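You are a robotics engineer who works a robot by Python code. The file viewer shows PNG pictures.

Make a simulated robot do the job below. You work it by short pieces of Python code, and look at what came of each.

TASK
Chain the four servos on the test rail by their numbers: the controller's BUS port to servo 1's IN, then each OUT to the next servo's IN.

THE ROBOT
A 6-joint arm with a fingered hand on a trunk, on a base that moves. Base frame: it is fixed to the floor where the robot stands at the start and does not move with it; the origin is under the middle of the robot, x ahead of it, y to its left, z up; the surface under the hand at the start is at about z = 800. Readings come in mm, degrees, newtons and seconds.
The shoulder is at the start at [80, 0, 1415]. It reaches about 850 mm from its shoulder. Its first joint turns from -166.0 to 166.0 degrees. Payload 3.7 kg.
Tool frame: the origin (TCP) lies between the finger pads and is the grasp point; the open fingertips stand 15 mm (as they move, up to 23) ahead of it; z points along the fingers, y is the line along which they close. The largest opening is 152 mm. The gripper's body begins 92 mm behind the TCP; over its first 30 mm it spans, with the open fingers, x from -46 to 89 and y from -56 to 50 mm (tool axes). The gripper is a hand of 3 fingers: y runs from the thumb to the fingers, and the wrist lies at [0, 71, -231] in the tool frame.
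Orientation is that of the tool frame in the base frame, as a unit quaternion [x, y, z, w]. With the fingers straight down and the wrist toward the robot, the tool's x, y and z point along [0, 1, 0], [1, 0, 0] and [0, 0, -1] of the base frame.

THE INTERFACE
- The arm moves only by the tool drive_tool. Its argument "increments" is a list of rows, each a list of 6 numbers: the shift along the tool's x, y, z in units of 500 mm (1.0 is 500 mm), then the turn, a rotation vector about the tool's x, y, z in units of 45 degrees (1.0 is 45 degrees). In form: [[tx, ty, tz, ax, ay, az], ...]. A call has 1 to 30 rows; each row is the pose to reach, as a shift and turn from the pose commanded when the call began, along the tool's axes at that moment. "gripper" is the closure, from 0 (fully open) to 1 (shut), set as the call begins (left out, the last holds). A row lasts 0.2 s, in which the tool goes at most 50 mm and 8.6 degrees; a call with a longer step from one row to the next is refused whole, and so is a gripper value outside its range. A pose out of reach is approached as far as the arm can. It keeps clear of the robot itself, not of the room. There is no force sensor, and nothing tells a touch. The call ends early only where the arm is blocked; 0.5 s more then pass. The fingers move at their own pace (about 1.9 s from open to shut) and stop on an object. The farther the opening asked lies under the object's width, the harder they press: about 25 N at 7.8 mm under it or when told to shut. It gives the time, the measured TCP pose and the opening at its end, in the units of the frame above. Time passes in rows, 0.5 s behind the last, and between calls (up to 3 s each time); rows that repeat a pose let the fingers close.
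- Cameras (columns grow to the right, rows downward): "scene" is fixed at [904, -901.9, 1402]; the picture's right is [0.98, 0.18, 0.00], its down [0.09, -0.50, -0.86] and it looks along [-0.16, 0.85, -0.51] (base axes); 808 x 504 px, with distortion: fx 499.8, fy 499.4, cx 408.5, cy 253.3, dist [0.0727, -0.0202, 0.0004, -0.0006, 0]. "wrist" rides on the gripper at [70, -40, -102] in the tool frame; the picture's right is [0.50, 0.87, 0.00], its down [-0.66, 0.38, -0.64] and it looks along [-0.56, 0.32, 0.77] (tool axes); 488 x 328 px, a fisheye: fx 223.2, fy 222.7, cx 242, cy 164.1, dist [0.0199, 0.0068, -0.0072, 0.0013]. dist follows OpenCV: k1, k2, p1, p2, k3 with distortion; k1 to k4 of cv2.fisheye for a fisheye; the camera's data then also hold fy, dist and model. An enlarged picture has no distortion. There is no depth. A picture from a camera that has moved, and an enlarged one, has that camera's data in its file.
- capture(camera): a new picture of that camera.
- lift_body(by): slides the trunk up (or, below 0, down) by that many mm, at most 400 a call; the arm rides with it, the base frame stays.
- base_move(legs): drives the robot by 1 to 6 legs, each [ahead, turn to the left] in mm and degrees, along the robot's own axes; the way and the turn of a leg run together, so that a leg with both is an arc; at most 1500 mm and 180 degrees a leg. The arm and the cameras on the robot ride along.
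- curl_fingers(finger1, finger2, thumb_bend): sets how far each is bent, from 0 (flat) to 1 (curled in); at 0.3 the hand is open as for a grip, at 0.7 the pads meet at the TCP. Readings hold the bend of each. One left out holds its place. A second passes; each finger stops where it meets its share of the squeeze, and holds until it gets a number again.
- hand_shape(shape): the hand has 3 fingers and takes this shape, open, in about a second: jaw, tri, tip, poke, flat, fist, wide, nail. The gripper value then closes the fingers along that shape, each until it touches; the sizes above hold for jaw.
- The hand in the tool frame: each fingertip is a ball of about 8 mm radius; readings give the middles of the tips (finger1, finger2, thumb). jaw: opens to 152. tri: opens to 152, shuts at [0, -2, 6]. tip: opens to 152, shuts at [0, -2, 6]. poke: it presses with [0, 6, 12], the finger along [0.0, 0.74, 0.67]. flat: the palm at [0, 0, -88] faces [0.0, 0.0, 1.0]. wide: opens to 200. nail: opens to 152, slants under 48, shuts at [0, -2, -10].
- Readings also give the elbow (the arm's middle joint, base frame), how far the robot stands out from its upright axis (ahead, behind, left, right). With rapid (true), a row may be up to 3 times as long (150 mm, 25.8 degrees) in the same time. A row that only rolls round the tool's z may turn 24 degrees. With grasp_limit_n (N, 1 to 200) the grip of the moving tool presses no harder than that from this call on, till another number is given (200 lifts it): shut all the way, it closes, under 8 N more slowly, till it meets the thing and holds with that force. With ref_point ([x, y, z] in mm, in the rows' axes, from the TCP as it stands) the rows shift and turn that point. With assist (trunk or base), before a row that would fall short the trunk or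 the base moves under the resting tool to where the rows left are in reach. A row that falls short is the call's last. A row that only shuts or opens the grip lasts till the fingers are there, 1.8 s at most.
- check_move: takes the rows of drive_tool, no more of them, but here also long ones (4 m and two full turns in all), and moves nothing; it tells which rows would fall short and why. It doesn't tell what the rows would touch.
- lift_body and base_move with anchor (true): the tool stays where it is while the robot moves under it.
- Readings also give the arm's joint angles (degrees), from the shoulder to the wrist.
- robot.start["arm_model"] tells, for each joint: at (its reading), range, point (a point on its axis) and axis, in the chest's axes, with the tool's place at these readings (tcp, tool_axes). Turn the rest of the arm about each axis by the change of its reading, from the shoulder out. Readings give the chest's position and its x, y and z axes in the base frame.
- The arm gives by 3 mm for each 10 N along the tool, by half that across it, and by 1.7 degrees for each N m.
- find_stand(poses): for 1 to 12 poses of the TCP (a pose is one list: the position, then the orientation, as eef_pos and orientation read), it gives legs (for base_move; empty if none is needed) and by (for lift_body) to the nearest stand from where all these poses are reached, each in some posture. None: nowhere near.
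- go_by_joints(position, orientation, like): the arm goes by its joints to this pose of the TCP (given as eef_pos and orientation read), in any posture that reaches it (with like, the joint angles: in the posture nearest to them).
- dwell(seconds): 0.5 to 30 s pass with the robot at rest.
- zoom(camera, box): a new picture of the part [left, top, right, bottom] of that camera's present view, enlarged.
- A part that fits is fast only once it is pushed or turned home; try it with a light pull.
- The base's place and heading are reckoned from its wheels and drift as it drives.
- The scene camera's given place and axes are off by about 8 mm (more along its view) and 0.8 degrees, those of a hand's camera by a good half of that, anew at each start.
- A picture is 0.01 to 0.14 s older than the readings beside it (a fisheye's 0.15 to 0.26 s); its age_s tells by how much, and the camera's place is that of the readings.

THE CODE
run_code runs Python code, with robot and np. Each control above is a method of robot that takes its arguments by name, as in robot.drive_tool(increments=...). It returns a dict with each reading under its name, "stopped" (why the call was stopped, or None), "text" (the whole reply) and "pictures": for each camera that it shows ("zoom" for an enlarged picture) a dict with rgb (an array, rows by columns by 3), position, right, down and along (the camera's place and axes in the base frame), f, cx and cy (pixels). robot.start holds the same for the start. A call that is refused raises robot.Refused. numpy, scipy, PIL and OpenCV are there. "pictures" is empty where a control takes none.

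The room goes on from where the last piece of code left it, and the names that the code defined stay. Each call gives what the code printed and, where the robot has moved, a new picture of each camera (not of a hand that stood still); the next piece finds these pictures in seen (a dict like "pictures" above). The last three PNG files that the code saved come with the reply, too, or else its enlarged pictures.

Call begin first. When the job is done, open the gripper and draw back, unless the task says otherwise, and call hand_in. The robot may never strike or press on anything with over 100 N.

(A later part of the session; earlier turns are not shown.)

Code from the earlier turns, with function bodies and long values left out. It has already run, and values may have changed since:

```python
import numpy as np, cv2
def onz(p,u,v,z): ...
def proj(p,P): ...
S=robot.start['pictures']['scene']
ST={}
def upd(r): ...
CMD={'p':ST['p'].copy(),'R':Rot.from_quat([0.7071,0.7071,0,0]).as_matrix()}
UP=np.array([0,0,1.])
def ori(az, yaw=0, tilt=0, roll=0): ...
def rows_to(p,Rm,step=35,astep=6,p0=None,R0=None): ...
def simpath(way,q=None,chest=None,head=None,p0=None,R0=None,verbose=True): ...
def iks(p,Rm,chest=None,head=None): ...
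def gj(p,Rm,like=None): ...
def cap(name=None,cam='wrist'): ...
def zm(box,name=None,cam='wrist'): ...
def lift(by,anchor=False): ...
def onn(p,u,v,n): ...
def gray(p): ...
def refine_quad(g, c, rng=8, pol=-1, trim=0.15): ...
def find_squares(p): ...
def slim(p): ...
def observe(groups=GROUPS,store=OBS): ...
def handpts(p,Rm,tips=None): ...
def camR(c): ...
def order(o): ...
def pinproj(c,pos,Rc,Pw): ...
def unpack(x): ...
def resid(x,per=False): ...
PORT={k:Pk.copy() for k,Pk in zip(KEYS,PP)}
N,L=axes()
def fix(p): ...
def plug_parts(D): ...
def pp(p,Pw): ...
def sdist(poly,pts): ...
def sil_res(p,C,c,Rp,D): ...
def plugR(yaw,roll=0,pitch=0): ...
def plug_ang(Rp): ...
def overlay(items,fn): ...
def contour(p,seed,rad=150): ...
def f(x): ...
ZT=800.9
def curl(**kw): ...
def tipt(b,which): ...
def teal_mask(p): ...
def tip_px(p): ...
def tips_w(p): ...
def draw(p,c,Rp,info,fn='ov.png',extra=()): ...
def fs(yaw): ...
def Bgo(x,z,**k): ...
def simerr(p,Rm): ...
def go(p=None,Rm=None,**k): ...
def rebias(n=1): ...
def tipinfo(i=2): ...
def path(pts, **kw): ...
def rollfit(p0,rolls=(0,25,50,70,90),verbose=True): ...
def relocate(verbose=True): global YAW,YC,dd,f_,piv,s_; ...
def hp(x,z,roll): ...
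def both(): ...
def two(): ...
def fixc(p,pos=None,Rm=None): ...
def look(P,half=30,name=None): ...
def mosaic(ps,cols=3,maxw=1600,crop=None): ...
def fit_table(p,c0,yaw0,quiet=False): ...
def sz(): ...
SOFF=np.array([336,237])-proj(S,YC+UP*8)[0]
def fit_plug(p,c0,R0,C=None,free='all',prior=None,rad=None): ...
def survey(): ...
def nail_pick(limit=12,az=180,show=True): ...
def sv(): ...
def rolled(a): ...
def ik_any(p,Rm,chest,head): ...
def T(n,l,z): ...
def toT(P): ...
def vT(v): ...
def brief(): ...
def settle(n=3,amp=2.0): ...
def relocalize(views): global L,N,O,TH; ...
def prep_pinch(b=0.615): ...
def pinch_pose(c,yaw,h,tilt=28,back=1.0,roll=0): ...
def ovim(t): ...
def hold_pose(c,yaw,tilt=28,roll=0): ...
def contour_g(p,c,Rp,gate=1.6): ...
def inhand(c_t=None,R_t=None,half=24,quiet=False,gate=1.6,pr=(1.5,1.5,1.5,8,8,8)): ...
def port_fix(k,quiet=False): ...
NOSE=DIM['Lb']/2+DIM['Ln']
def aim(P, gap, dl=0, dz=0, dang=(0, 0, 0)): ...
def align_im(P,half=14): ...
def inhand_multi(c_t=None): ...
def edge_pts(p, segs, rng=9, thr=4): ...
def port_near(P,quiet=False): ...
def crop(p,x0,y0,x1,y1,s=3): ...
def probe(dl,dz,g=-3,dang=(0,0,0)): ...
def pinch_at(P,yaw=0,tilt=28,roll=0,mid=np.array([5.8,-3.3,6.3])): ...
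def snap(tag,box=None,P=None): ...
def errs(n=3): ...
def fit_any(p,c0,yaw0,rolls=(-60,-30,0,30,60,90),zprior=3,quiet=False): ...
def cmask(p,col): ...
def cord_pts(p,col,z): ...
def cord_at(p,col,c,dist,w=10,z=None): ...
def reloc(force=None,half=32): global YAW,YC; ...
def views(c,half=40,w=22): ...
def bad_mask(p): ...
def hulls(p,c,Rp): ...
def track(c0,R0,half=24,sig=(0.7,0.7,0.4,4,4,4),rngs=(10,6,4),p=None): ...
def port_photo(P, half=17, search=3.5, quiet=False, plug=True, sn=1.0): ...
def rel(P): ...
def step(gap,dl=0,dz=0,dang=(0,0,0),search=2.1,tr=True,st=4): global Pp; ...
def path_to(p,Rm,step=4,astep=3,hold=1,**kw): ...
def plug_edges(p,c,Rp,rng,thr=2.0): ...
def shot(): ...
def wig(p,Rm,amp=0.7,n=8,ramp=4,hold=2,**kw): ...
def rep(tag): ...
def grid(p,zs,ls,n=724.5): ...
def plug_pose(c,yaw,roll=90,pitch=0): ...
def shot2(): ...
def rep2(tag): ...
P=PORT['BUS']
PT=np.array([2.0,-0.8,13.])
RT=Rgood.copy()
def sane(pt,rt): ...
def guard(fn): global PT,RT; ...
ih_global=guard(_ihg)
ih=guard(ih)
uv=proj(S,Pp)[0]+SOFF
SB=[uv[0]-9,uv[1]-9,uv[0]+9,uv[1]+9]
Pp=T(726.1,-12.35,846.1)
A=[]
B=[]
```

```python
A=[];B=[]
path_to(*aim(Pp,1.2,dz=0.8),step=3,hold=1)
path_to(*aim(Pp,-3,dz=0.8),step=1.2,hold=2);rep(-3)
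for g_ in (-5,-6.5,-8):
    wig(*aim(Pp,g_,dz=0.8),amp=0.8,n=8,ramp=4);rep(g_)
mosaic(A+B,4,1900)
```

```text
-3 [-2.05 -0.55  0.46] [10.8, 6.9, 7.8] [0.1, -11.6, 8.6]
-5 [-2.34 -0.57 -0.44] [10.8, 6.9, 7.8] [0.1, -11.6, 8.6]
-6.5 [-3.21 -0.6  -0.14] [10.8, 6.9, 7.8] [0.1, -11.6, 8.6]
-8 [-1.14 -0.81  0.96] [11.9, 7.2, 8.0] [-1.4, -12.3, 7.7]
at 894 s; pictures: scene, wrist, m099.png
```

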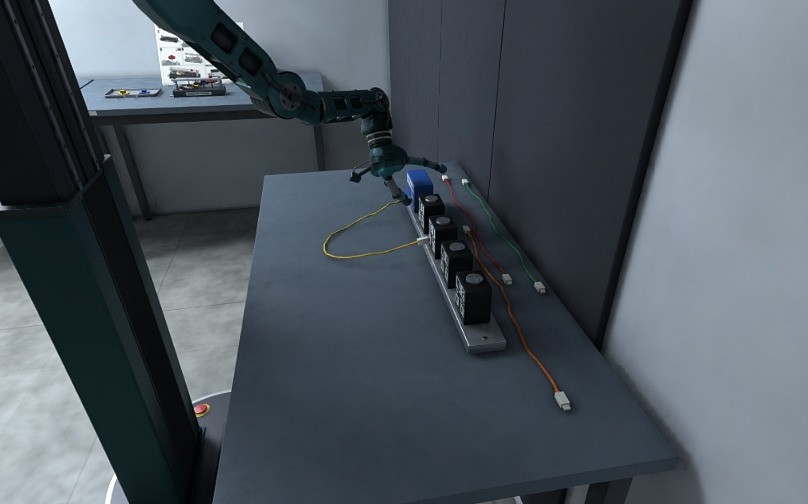

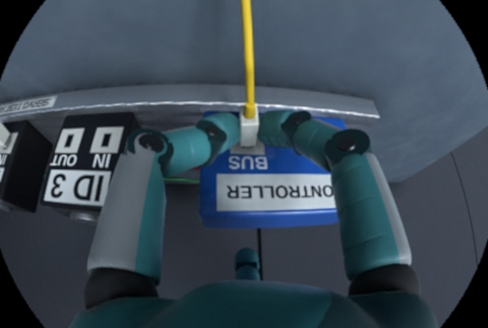

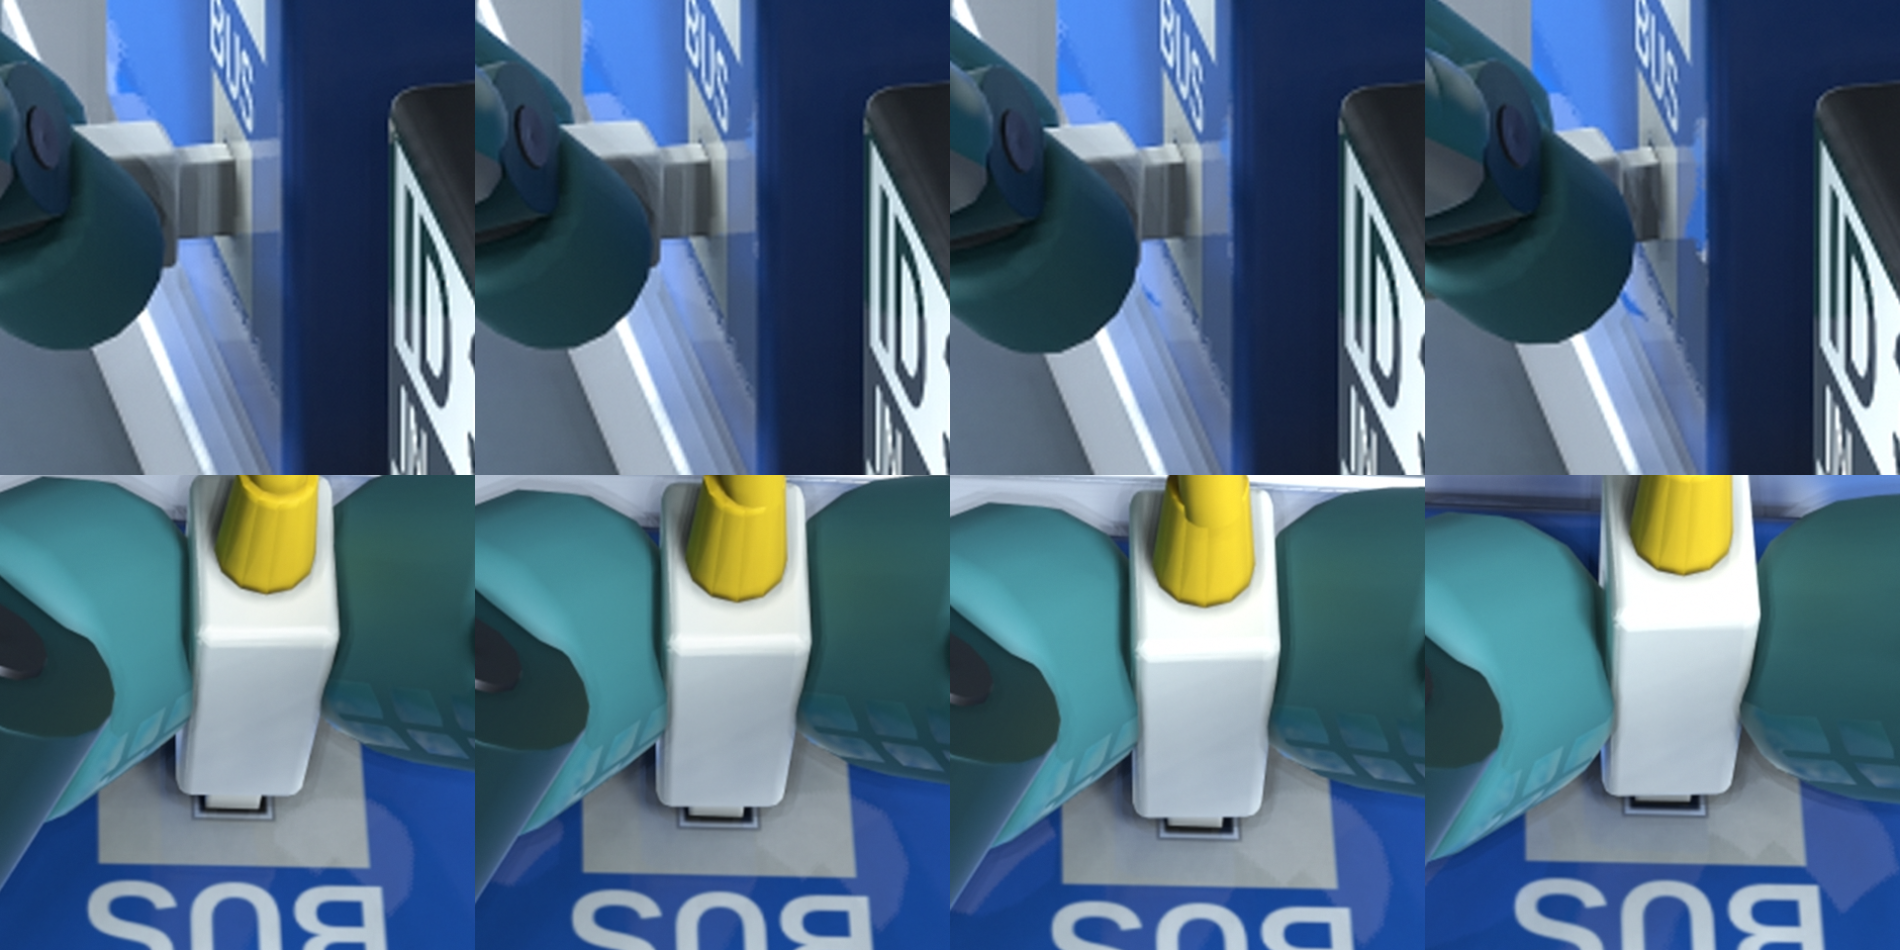

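```python
A=[];B=[]
path_to(*aim(Pp,-7,dz=0.8),step=1,hold=2);rep('unload')
curl(finger1=0.655,thumb_bend=0.655);upd(robot.dwell(seconds=0.6));rep('open')
path_to(*pinch_at(Pp-N*(4.8+12+6.5)+UP*0.5,0,28),step=3,hold=2);rep('back')
mosaic(A+B,3,1900)
```

```text
unload [-0.81  1.06  0.36] [11.4, 6.2, 7.4] [-0.3, -13.1, 4.6]
tips [[16.3, 9.5, 5.9], [-96.9, 55.8, -11.7], [0.4, -17.8, 5.4]] [0.65, 0.06, 0.64]
open [ 0.34 -0.68 -0.14] [16.3, 9.5, 5.9] [0.3, -17.4, 6.3]
back [0.15 1.21 0.1 ] [16.3, 9.5, 5.9] [0.3, -17.4, 6.3]
at 897 s; pictures: scene, wrist, m100.png
```

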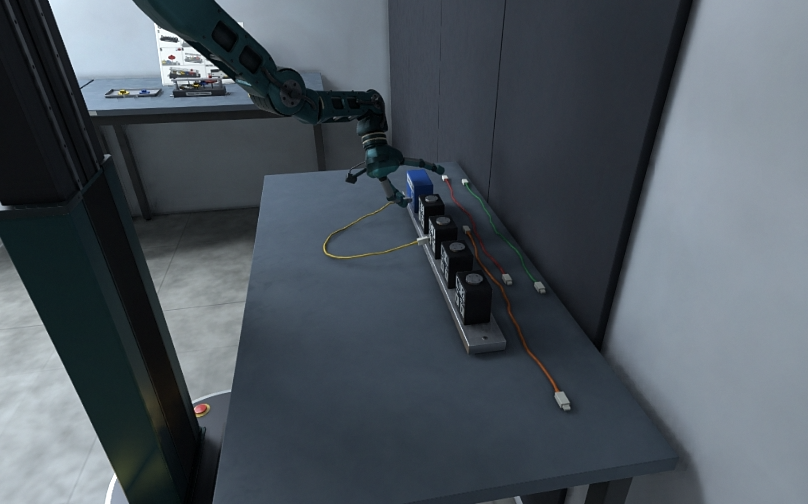

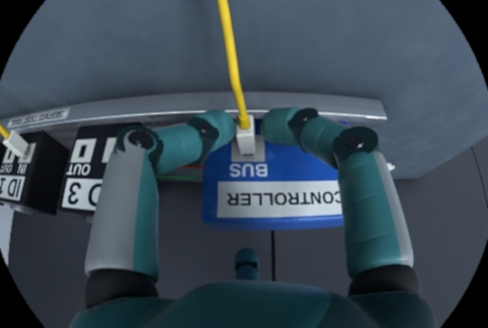

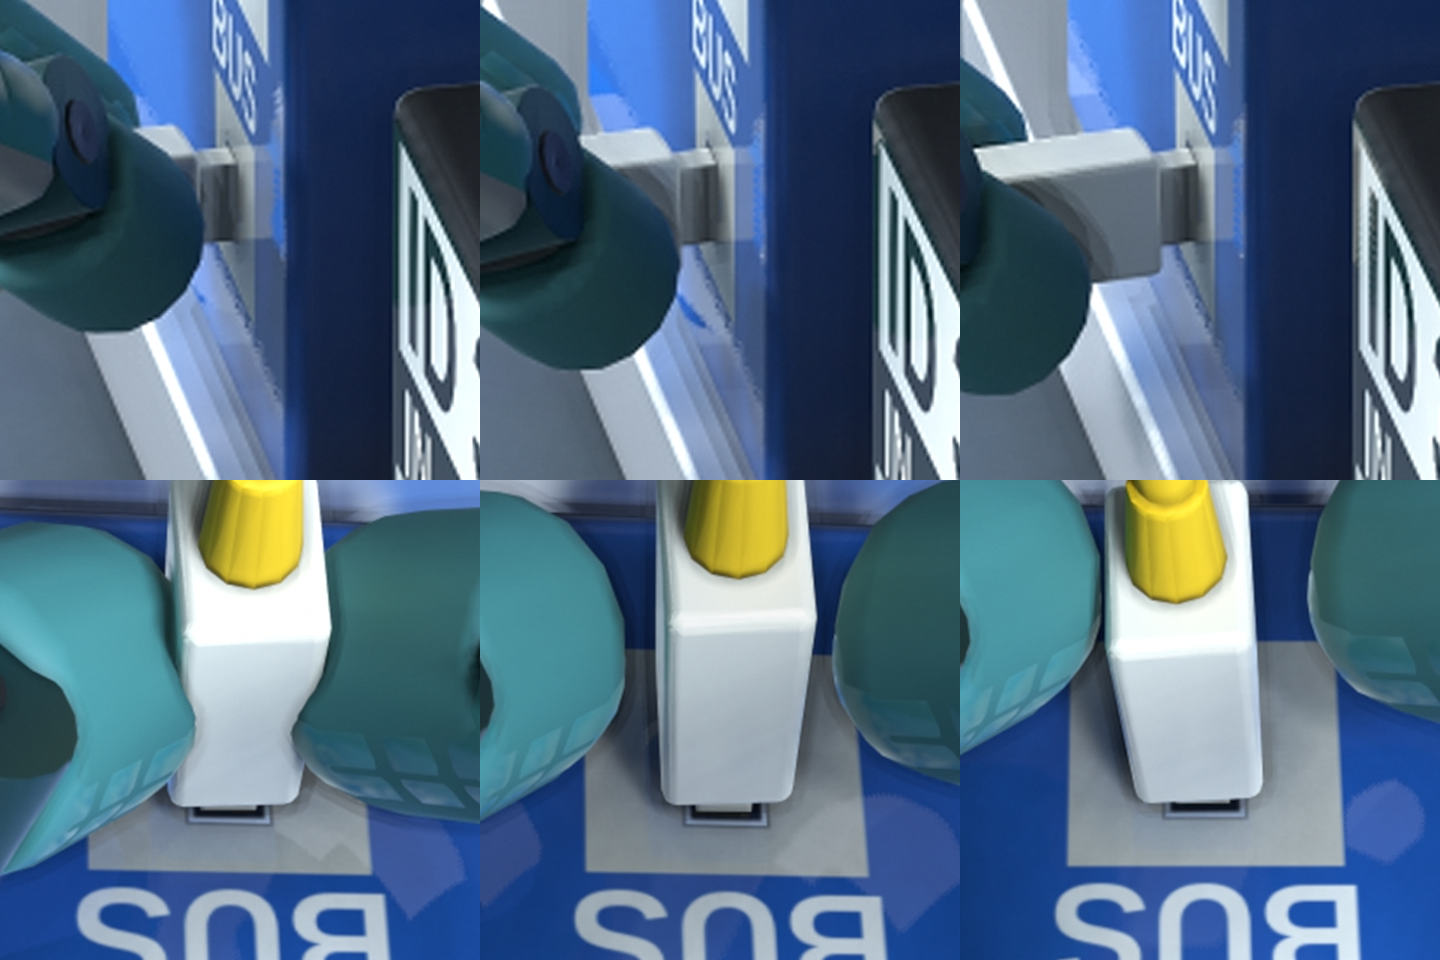

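```python
A=[];B=[]
def seated(P,gap0=4.2,quiet=False):
    global PT,RT
    c0=P-N*(gap0+12);PT=(c0-CMD['p'])@CMD['R'];RT=CMD['R'].T@plugR(0,90,0)
    Pm=port_photo(P,search=2.8,sn=1,quiet=True);c0=Pm-N*(gap0+12)
    p=look(c0,24);res=[]
    for y in(-3,0,3):
        for pt in (0,4):
            _,c,Rp,info=track(c0,plugR(y,90,pt),p=p,rngs=(8,5,3),sig=(0.8,0.8,0.4,4,4,4))
            E=plug_edges(p,c,Rp,3);r=np.array([abs((pp(p,(c+Rp@e[0])[None])[0]-e[1])@e[2]) for e in E]);res.append((np.exp(-(r/0.8)**2).sum(),c,Rp,info))
    sc,c,Rp,info=max(res,key=lambda r:r[0])
    if not quiet:print('port',toT(Pm),'centre-port',vT(c-Pm),'nose-port',vT(c+Rp[:,0]*NOSE-Pm),plug_ang(Rp),'score %.0f'%sc)
    return Pm,(p,c,Rp,info)
Pp,t=seated(Pp)
path_to(*pinch_at(Pp-N*(4.4+12+6.5)+UP*0.3,0,28),step=3,hold=2,grasp_limit_n=60)
for f1,th in ((0.675,0.675),(0.69,0.685),(0.712,0.695)): curl(finger1=f1,thumb_bend=th)
rep('grip');b0=CMD['p'].copy();R0=CMD['R'].copy()
for push in (2.5,4,5.5):
    wig(b0+N*push,R0,amp=0.9,n=12,ramp=4);rep(push)
mosaic(A+B,4,1900)
```

```text
port [725.96 -11.86 845.94] centre-port [-16.3   -0.67  -0.09] nose-port [3.41 1.18 0.35] [ 5.36 91.79  1.25] score 60
tips [[12.2, 6.9, 6.1], [-96.9, 55.8, -11.7], [-0.2, -14.4, 4.8]] [0.67, 0.06, 0.66]
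tips [[11.0, 6.3, 9.2], [-96.9, 55.8, -11.7], [-0.2, -11.9, 8.3]] [0.67, 0.06, 0.7]
tips [[11.6, 7.3, 6.3], [-96.9, 55.8, -11.7], [-0.4, -12.6, 6.9]] [0.67, 0.06, 0.69]
grip [ 0.2   1.25 -0.03] [11.6, 7.3, 6.3] [-0.4, -12.6, 6.9]
2.5 [-2.76  0.35  0.47] [11.6, 7.3, 6.3] [-0.1, -10.9, 7.0]
4 [ 0.04 -0.46 -0.33] [12.7, 7.7, 6.0] [-0.1, -10.9, 7.0]
5.5 [-1.13 -0.16 -0.73] [12.7, 7.7, 6.0] [-0.1, -10.9, 7.0]
at 910 s; pictures: scene, wrist, m101.png
```

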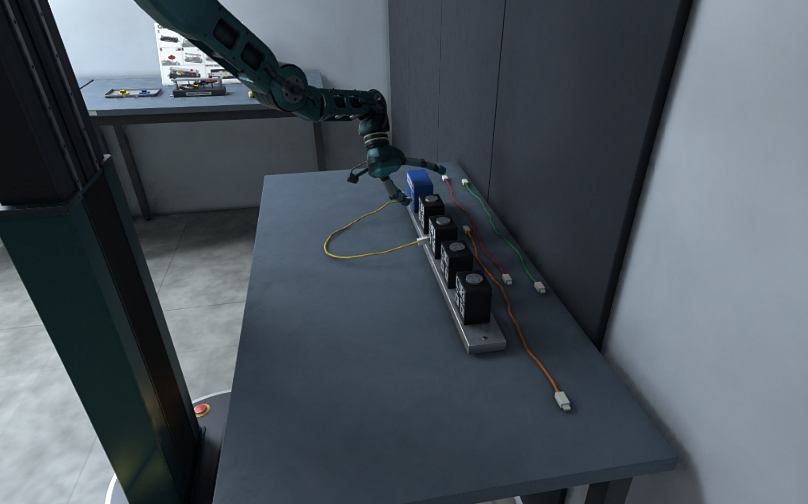

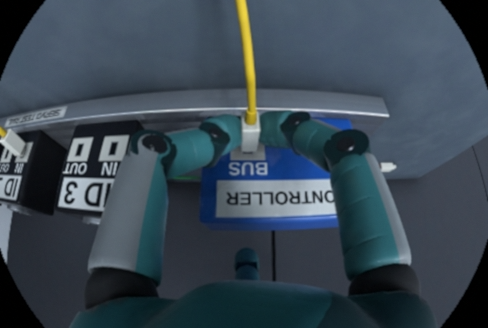

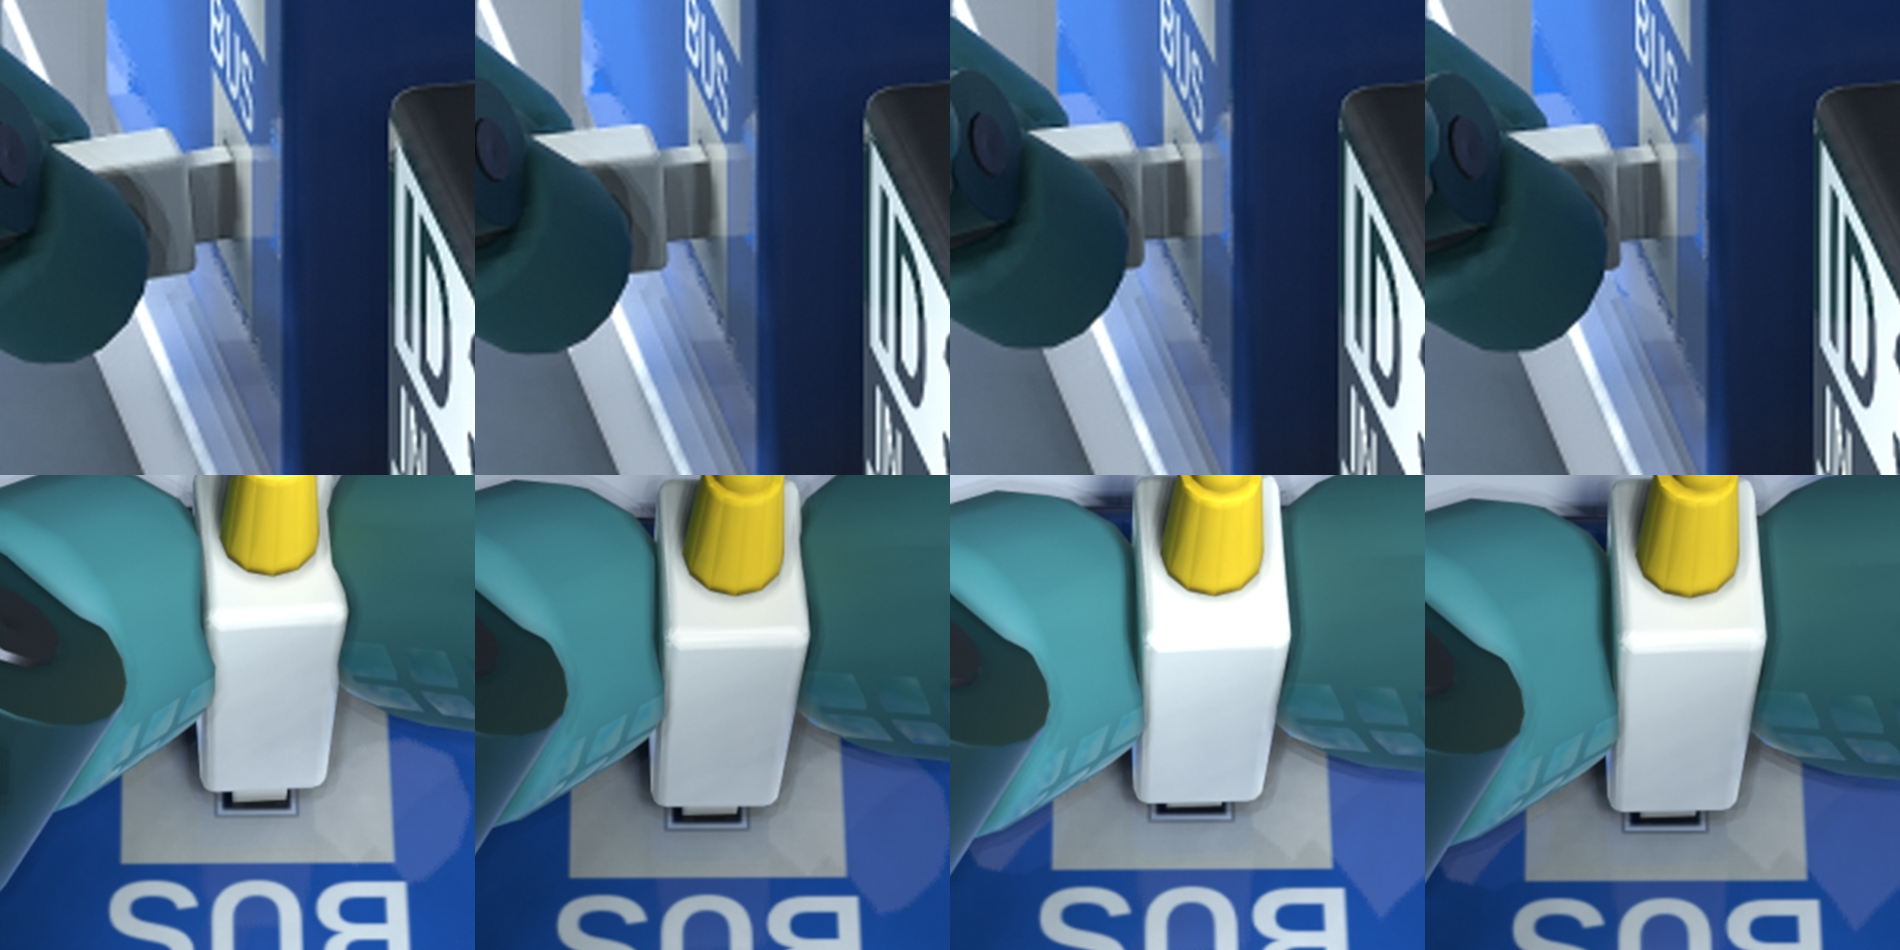

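```python
path_to(b0+N*4.3,R0,hold=2)
zs=[zm([564-14,402-14,564+14,402+14],cam='scene'),zm([541-10,288-10,541+10,288+10],cam='scene'),zm([507-10,280-10,507+10,280+10],cam='scene')]
mosaic([crop(z,254,100,554,400,2) for z in zs],3,1900)
mosaic([look(PORT['3IN'],14),look(PORT['3OUT'],14),look(PORT['1IN']-N*8,20)],3,1900)
```

```text
at 911 s; pictures: scene, wrist, m102.png, m103.png
```

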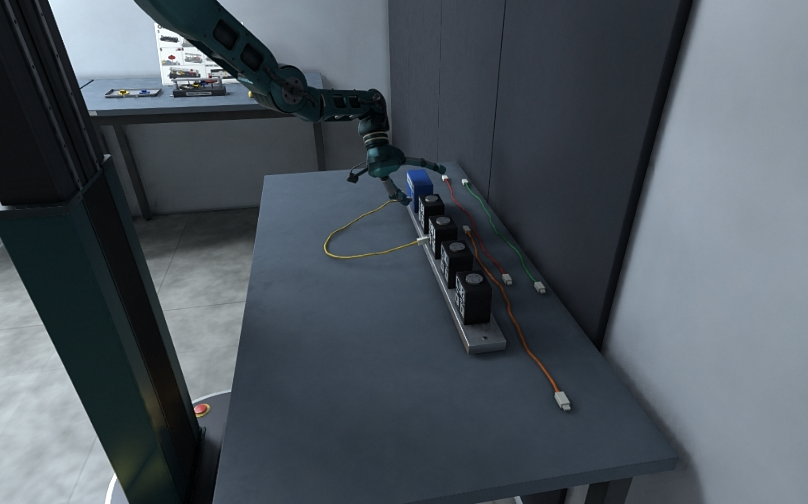

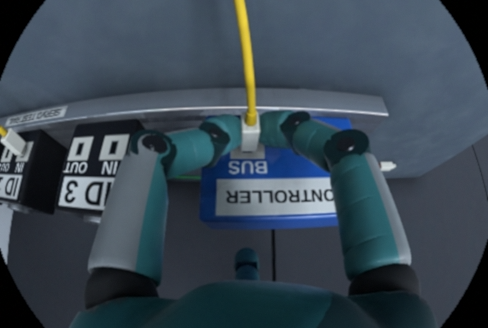

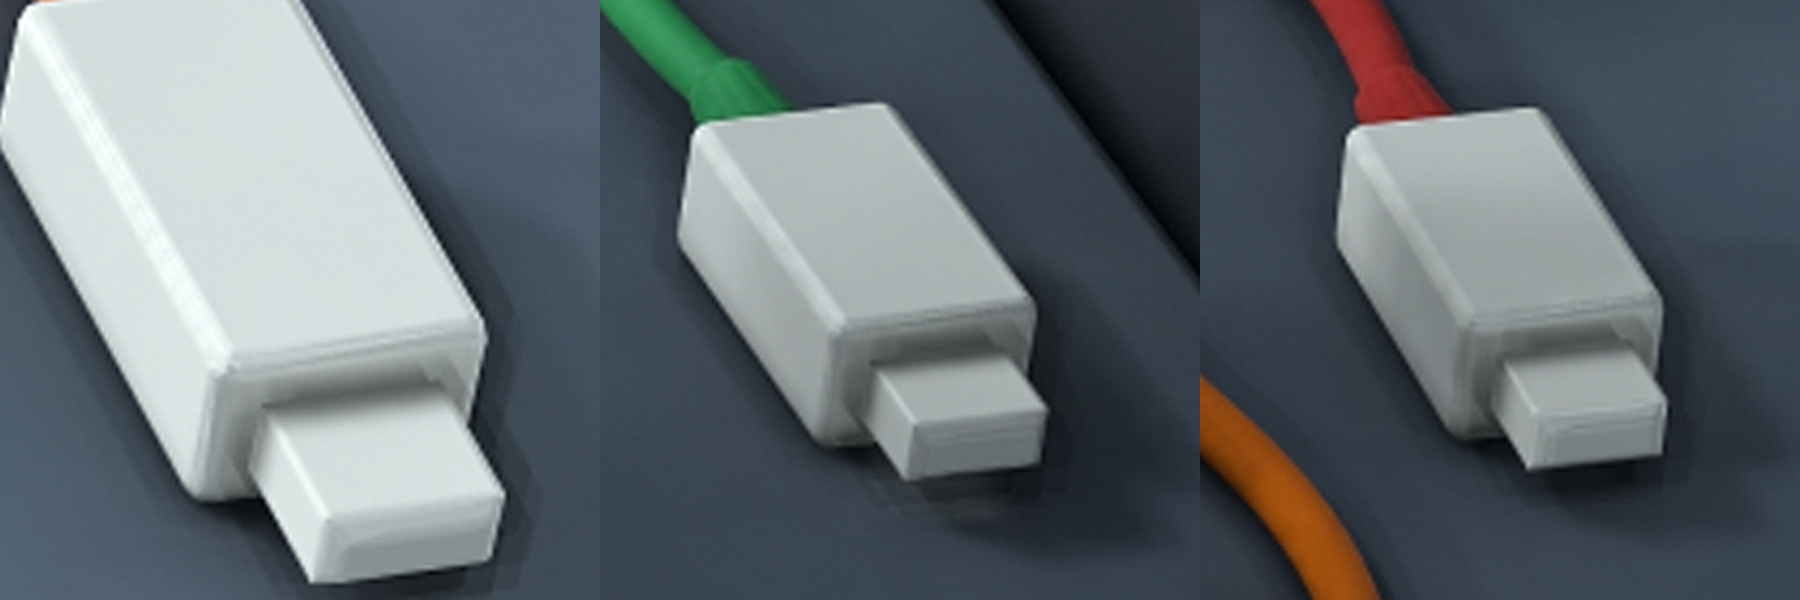

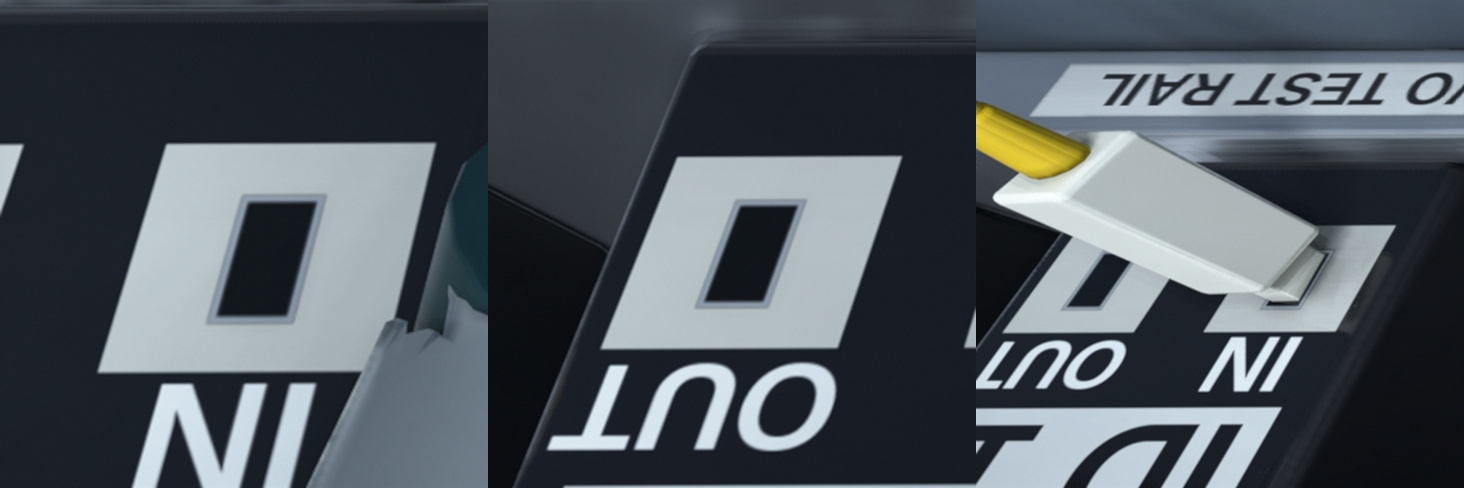

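```python
A=[];B=[]
bb=b0+N*4.3
for pull in (1.5,3,5,8):
    wig(bb-N*pull,R0,amp=0.6,n=4,ramp=3);rep(pull)
mosaic(A+B,4,1900)
```

```text
1.5 [ 0.39 -0.99  0.17] [12.7, 7.7, 6.0] [-0.1, -10.9, 7.0]
3 [ 1.43 -0.81 -0.03] [12.7, 7.7, 6.0] [-0.1, -10.9, 7.0]
5 [0.07 0.5  0.57] [11.0, 7.4, 5.9] [-0.4, -12.9, 8.0]
8 [0.49 0.21 0.37] [13.2, 7.8, 5.7] [0.3, -9.0, 7.1]
at 916 s; pictures: scene, wrist, m104.png
```

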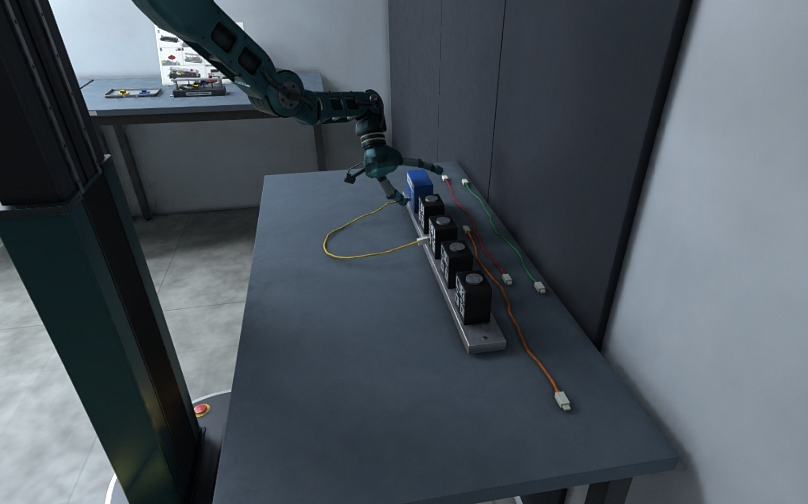

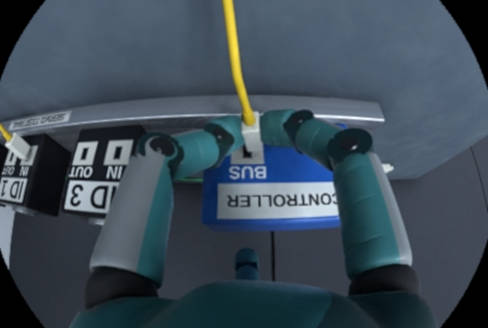

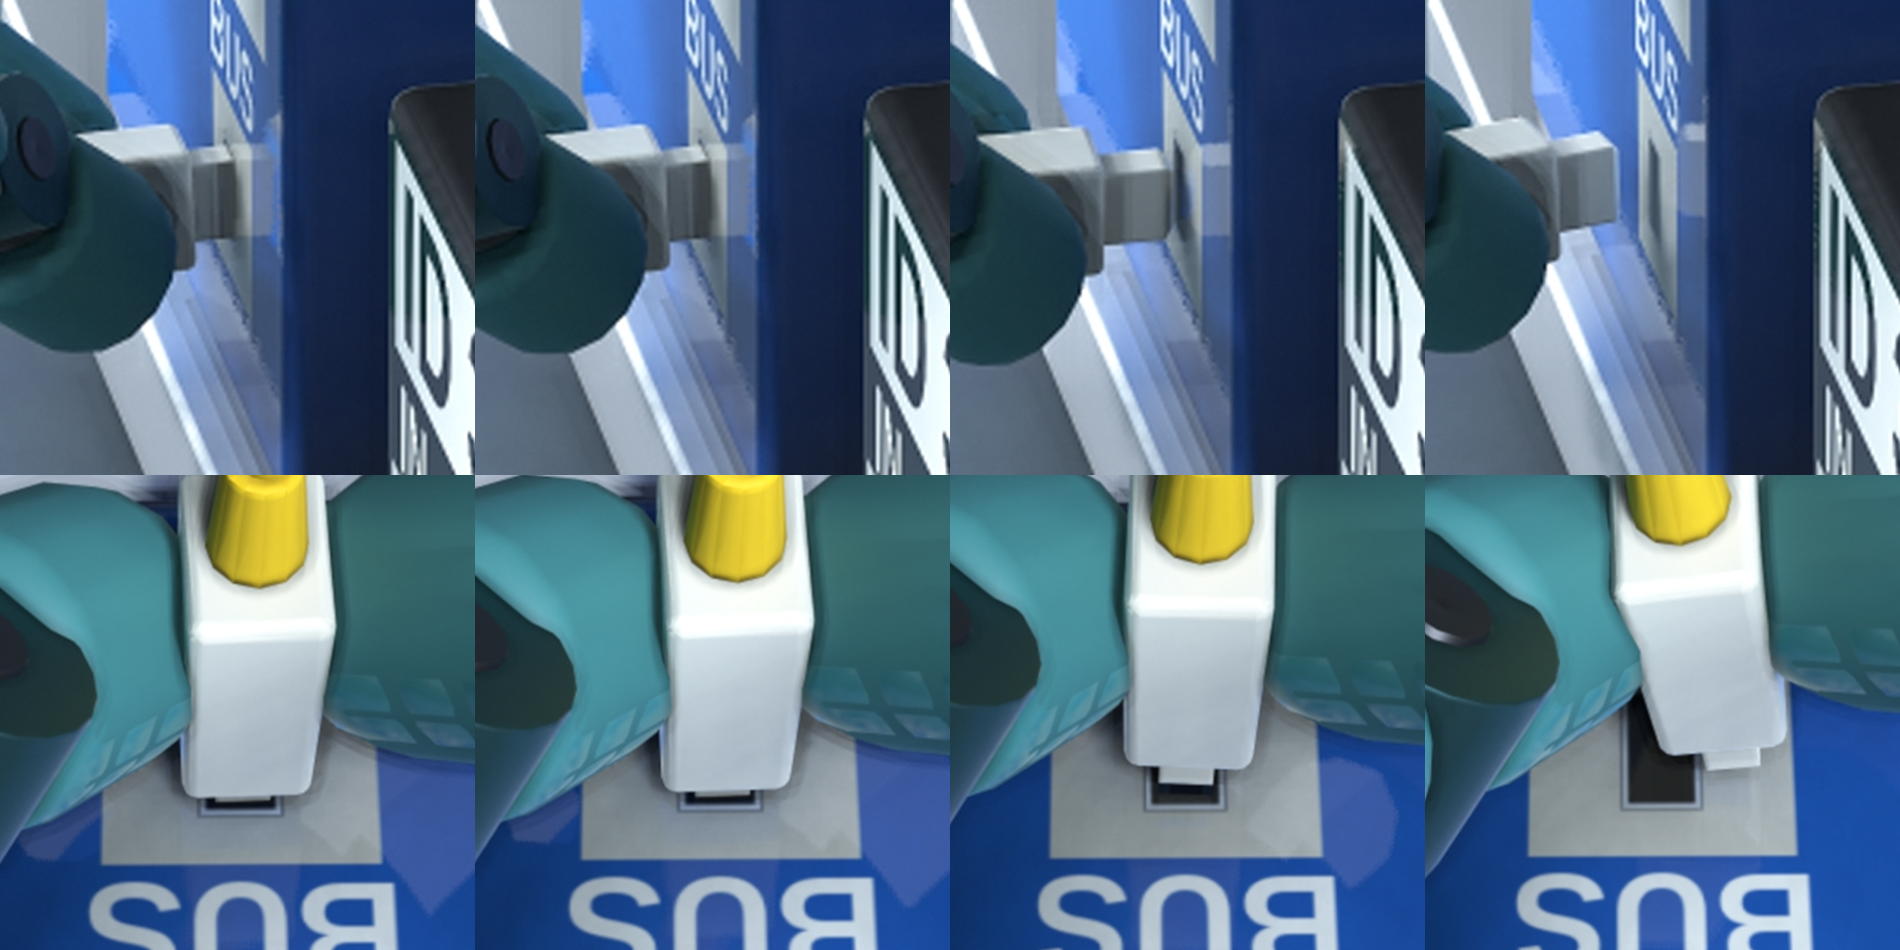

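```python
go(CMD['p']-N*80-UP*4,step=12,hold=1,quiet=True)
curl(finger1=0.686,thumb_bend=0.686);upd(robot.dwell(seconds=2));print(ST['r']['fingertips'])
t=ih_global(np.array([4.5,-2.5,9.]));t=ih(sig=(0.7,0.7,2,4,4,4));t=ih(sig=(0.7,0.7,2,4,4,4))
mosaic([ovim(t)],1)
```

```text
tips [[17.3, 10.4, 6.0], [-96.9, 55.8, -11.7], [0.3, -6.9, 7.9]] [0.64, 0.06, 0.7]
[[14.7, 8.3, 6.6], [-96.9, 55.8, -11.7], [0.1, -10.9, 8.0]]
in hand [ 7.29 -1.35 17.23] ang [-4.36 88.12 -1.82] score 50 0.015 61 rel [-4.38 87.82 -5.81]
in hand [ 7.58 -1.61 16.4 ] ang [-4.27 88.14 -2.43] med 0.021 79 dx [ 0.05 -0.07 -0.92 -0.16  0.59  0.08]
in hand [ 8.29 -2.16 14.62] ang [-4.01 87.91 -3.34] med 0.018 76 dx [ 0.04 -0.07 -1.99 -0.49  0.81  0.27]
at 922 s; pictures: scene, wrist, m105.png
```

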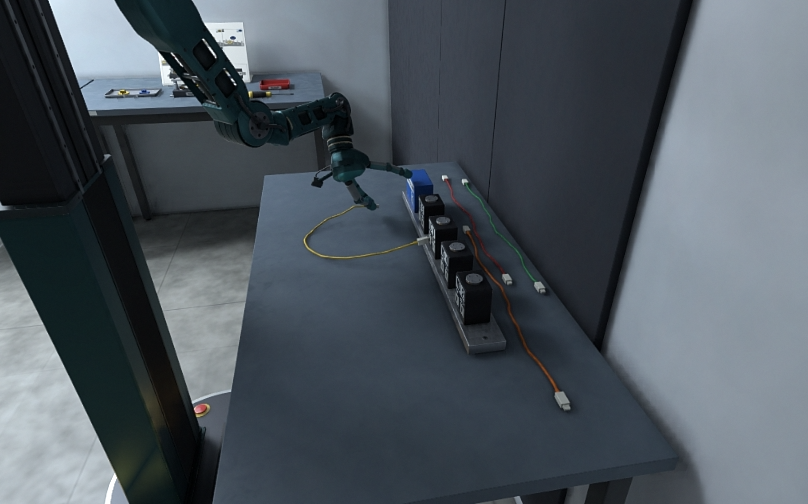

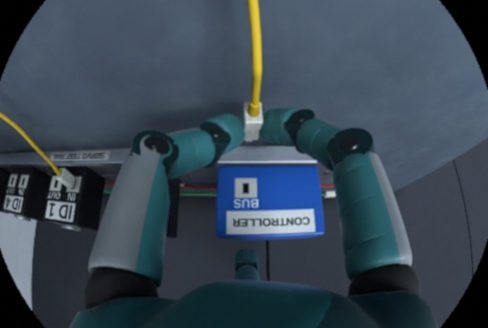

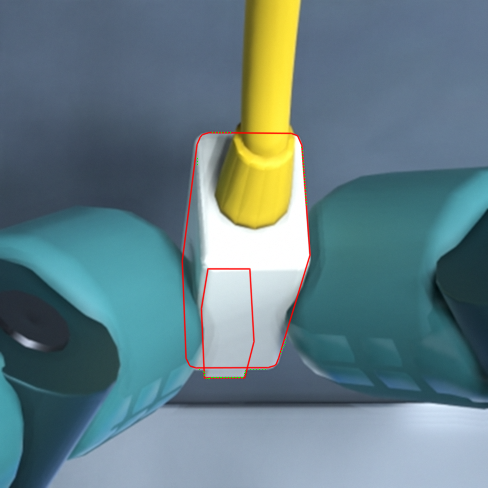

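```python
YC=T(615,20,ZT+7);YAW=15
go(*plug_pose(YC+UP*12,YAW),step=10,astep=5,hold=1,quiet=True)
go(*plug_pose(YC+UP*0.5,YAW),step=3,hold=2)
curl(finger1=0.62,thumb_bend=0.62)
f_,s_=fs(YAW)
go(CMD['p']+UP*5,step=5,quiet=True);go(CMD['p']+s_*17,step=4,hold=1,quiet=True)
go(CMD['p']+UP*25-s_*5,step=10,hold=2)
YC=YC+s_*10;YC[2]=ZT+5
t=reloc(half=36)
pr=look(T(730,80,820),60)
mosaic([ovim(t),pr],2)
```

```text
tcp(T) [613.87  16.25 824.9 ] err [-1.49 -0.9  -0.2 ] 0.32 deg q [-47.4  16.5   0.   69.6 -31.7 -95.1 -22.1] open 9.1
tips [[21.4, 11.5, 6.3], [-96.9, 55.8, -11.7], [0.0, -24.1, 5.7]] [0.62, 0.06, 0.61]
tcp(T) [611.23  28.22 856.5 ] err [-1.03 -0.52  1.4 ] 0.38 deg q [ -48.8   17.     0.    75.6  -32.  -101.4  -24.4] open 26.1
plug [607.04  24.23 805.36] [-6.31 -0.35 -0.71] 0.039 0.99
at 929 s; pictures: scene, wrist, m106.png
```

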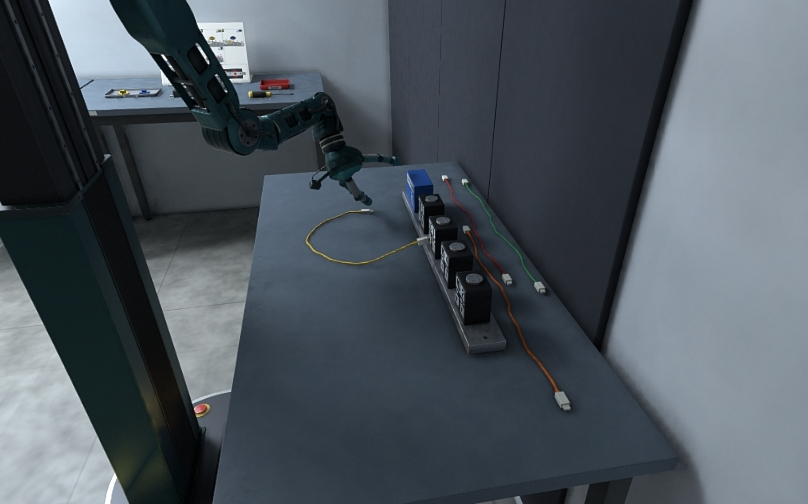

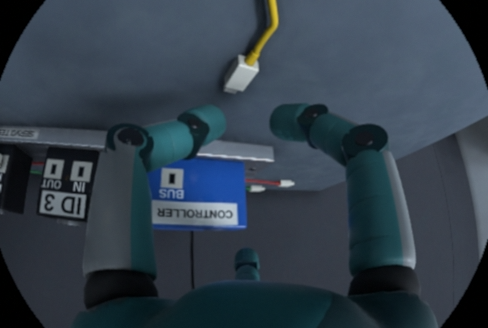

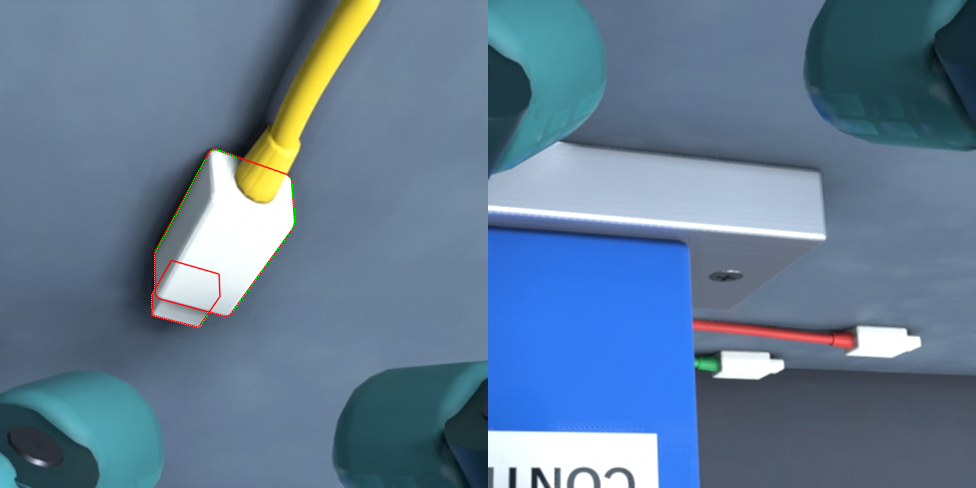

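```python
b=onz(pr,333,172,ZT);print('rail corner',toT(b),toT(onn(pr,337,237,toT(b)[0])),'ctrl',toT(onn(pr,203,260,724.5)))
for tl in (0,6,12):print(tl,simerr(*pinch_pose(YC,YAW,25,tilt=tl)),simerr(*pinch_pose(YC,YAW,9,tilt=tl)))
```

```text
rail corner [721.84 103.83 800.9 ] [716.91 100.72 821.11] ctrl [719.57  65.51 828.96]
0 (14.727785901761738, array([-38.87,  49.93,   0.  ,  13.51,  -9.63, -99.17, -13.3 ])) (20.835470755163804, array([-38.85,  48.53,   0.  ,  13.51,  -9.57, -96.52, -12.97]))
6 (4.1029729172320915, array([-40.89,  49.56,   0.  ,  13.51, -11.81, -97.68,  -8.93])) (10.315195367330134, array([-40.85,  48.13,   0.  ,  13.51, -11.76, -94.98,  -8.6 ]))
12 (3.5627326039603425e-12, array([ -43.08,   40.68,    0.  ,   32.28,  -14.7 , -105.14,   -6.68])) (0.9498190458373904, array([-43.07,  47.57,   0.  ,  13.51, -14.21, -93.43,  -3.69]))
at 929 s; pictures: none, as the robot has not moved
```

```python
lift(-25,anchor=True)
curl(finger2=0.5);upd(robot.dwell(seconds=1))
tl=8
print(simerr(*pinch_pose(YC,YAW,24,tilt=tl,back=2)),simerr(*pinch_pose(YC,YAW,9,tilt=tl,back=2)))
go(*pinch_pose(YC,YAW,24,tilt=tl,back=2),hold=2,grasp_limit_n=25)
t=reloc(force=0,half=26)
MIDW=np.array([7.4,-4.3,6.3])
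go(*pinch_pose(YC,YAW,12,tilt=tl,back=2),step=4,hold=1)
curl(finger1=0.64,thumb_bend=0.64)
A=[];B=[]
go(*pinch_pose(YC,YAW,9.5,tilt=tl,back=2),step=2,hold=2);views(YC,22,12)
curl(finger1=0.68,thumb_bend=0.68);views(YC,22,12)
go(CMD['p']+UP*12,step=4,hold=3);views(YC+UP*12,22,12);print(ST['r']['fingertips'])
mosaic(A+B,3,1900,crop=620)
```

```text
tcp(T) [611.26  28.31 856.6 ] err [-0.99 -0.42  1.5 ] 0.38 deg q [ -48.8   16.9    0.    81.4  -32.7 -106.1  -27.5] open 26.1
chest [ 250.8 -166.2 1387.1]
tips [[21.4, 11.5, 6.3], [-53.7, 31.2, 9.3], [0.0, -24.1, 5.7]] [0.62, 0.41, 0.62]
(2.353567326870567e-11, array([ -41.54,   40.69,    0.  ,   37.97,  -13.61, -112.69,  -11.12])) (1.1795574307258192e-11, array([ -41.54,   43.48,    0.  ,   28.76,  -13.08, -106.45,   -9.55]))
tcp(T) [611.95  22.36 833.1 ] err [-0.65 -1.28  0.77] 0.21 deg q [ -41.5   40.9    0.    37.6  -13.7 -112.7  -11.1] open 26.1
plug [606.23  24.64 804.84] [-6.72 -0.14 -0.7 ] 0.022 1.0
tcp(T) [611.76  24.36 821.6 ] err [-0.02  0.35  1.27] 0.17 deg q [ -41.7   43.     0.    30.7  -12.9 -108.1   -9.3] open 26.1
tips [[18.3, 9.9, 6.3], [-39.8, 23.1, 6.0], [0.6, -20.5, 5.3]] [0.64, 0.5, 0.64]
tcp(T) [611.95  24.83 818.9 ] err [0.16 0.82 1.07] 0.29 deg q [ -41.7   43.7    0.    28.6  -12.8 -106.7   -8.9] open 19.8
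tips [[12.5, 8.3, 7.6], [-39.8, 23.1, 6.0], [0.2, -12.7, 5.9]] [0.65, 0.5, 0.68]
tcp(T) [611.85  22.93 831.3 ] err [ 0.06 -1.08  1.47] 0.20 deg q [ -41.7   41.1    0.    36.8  -13.3 -112.2  -10.3] open 4.1
[[12.1, 7.7, 9.0], [-39.8, 23.1, 6.0], [0.7, -7.3, 3.2]]
at 940 s; pictures: scene, wrist, m107.png
```

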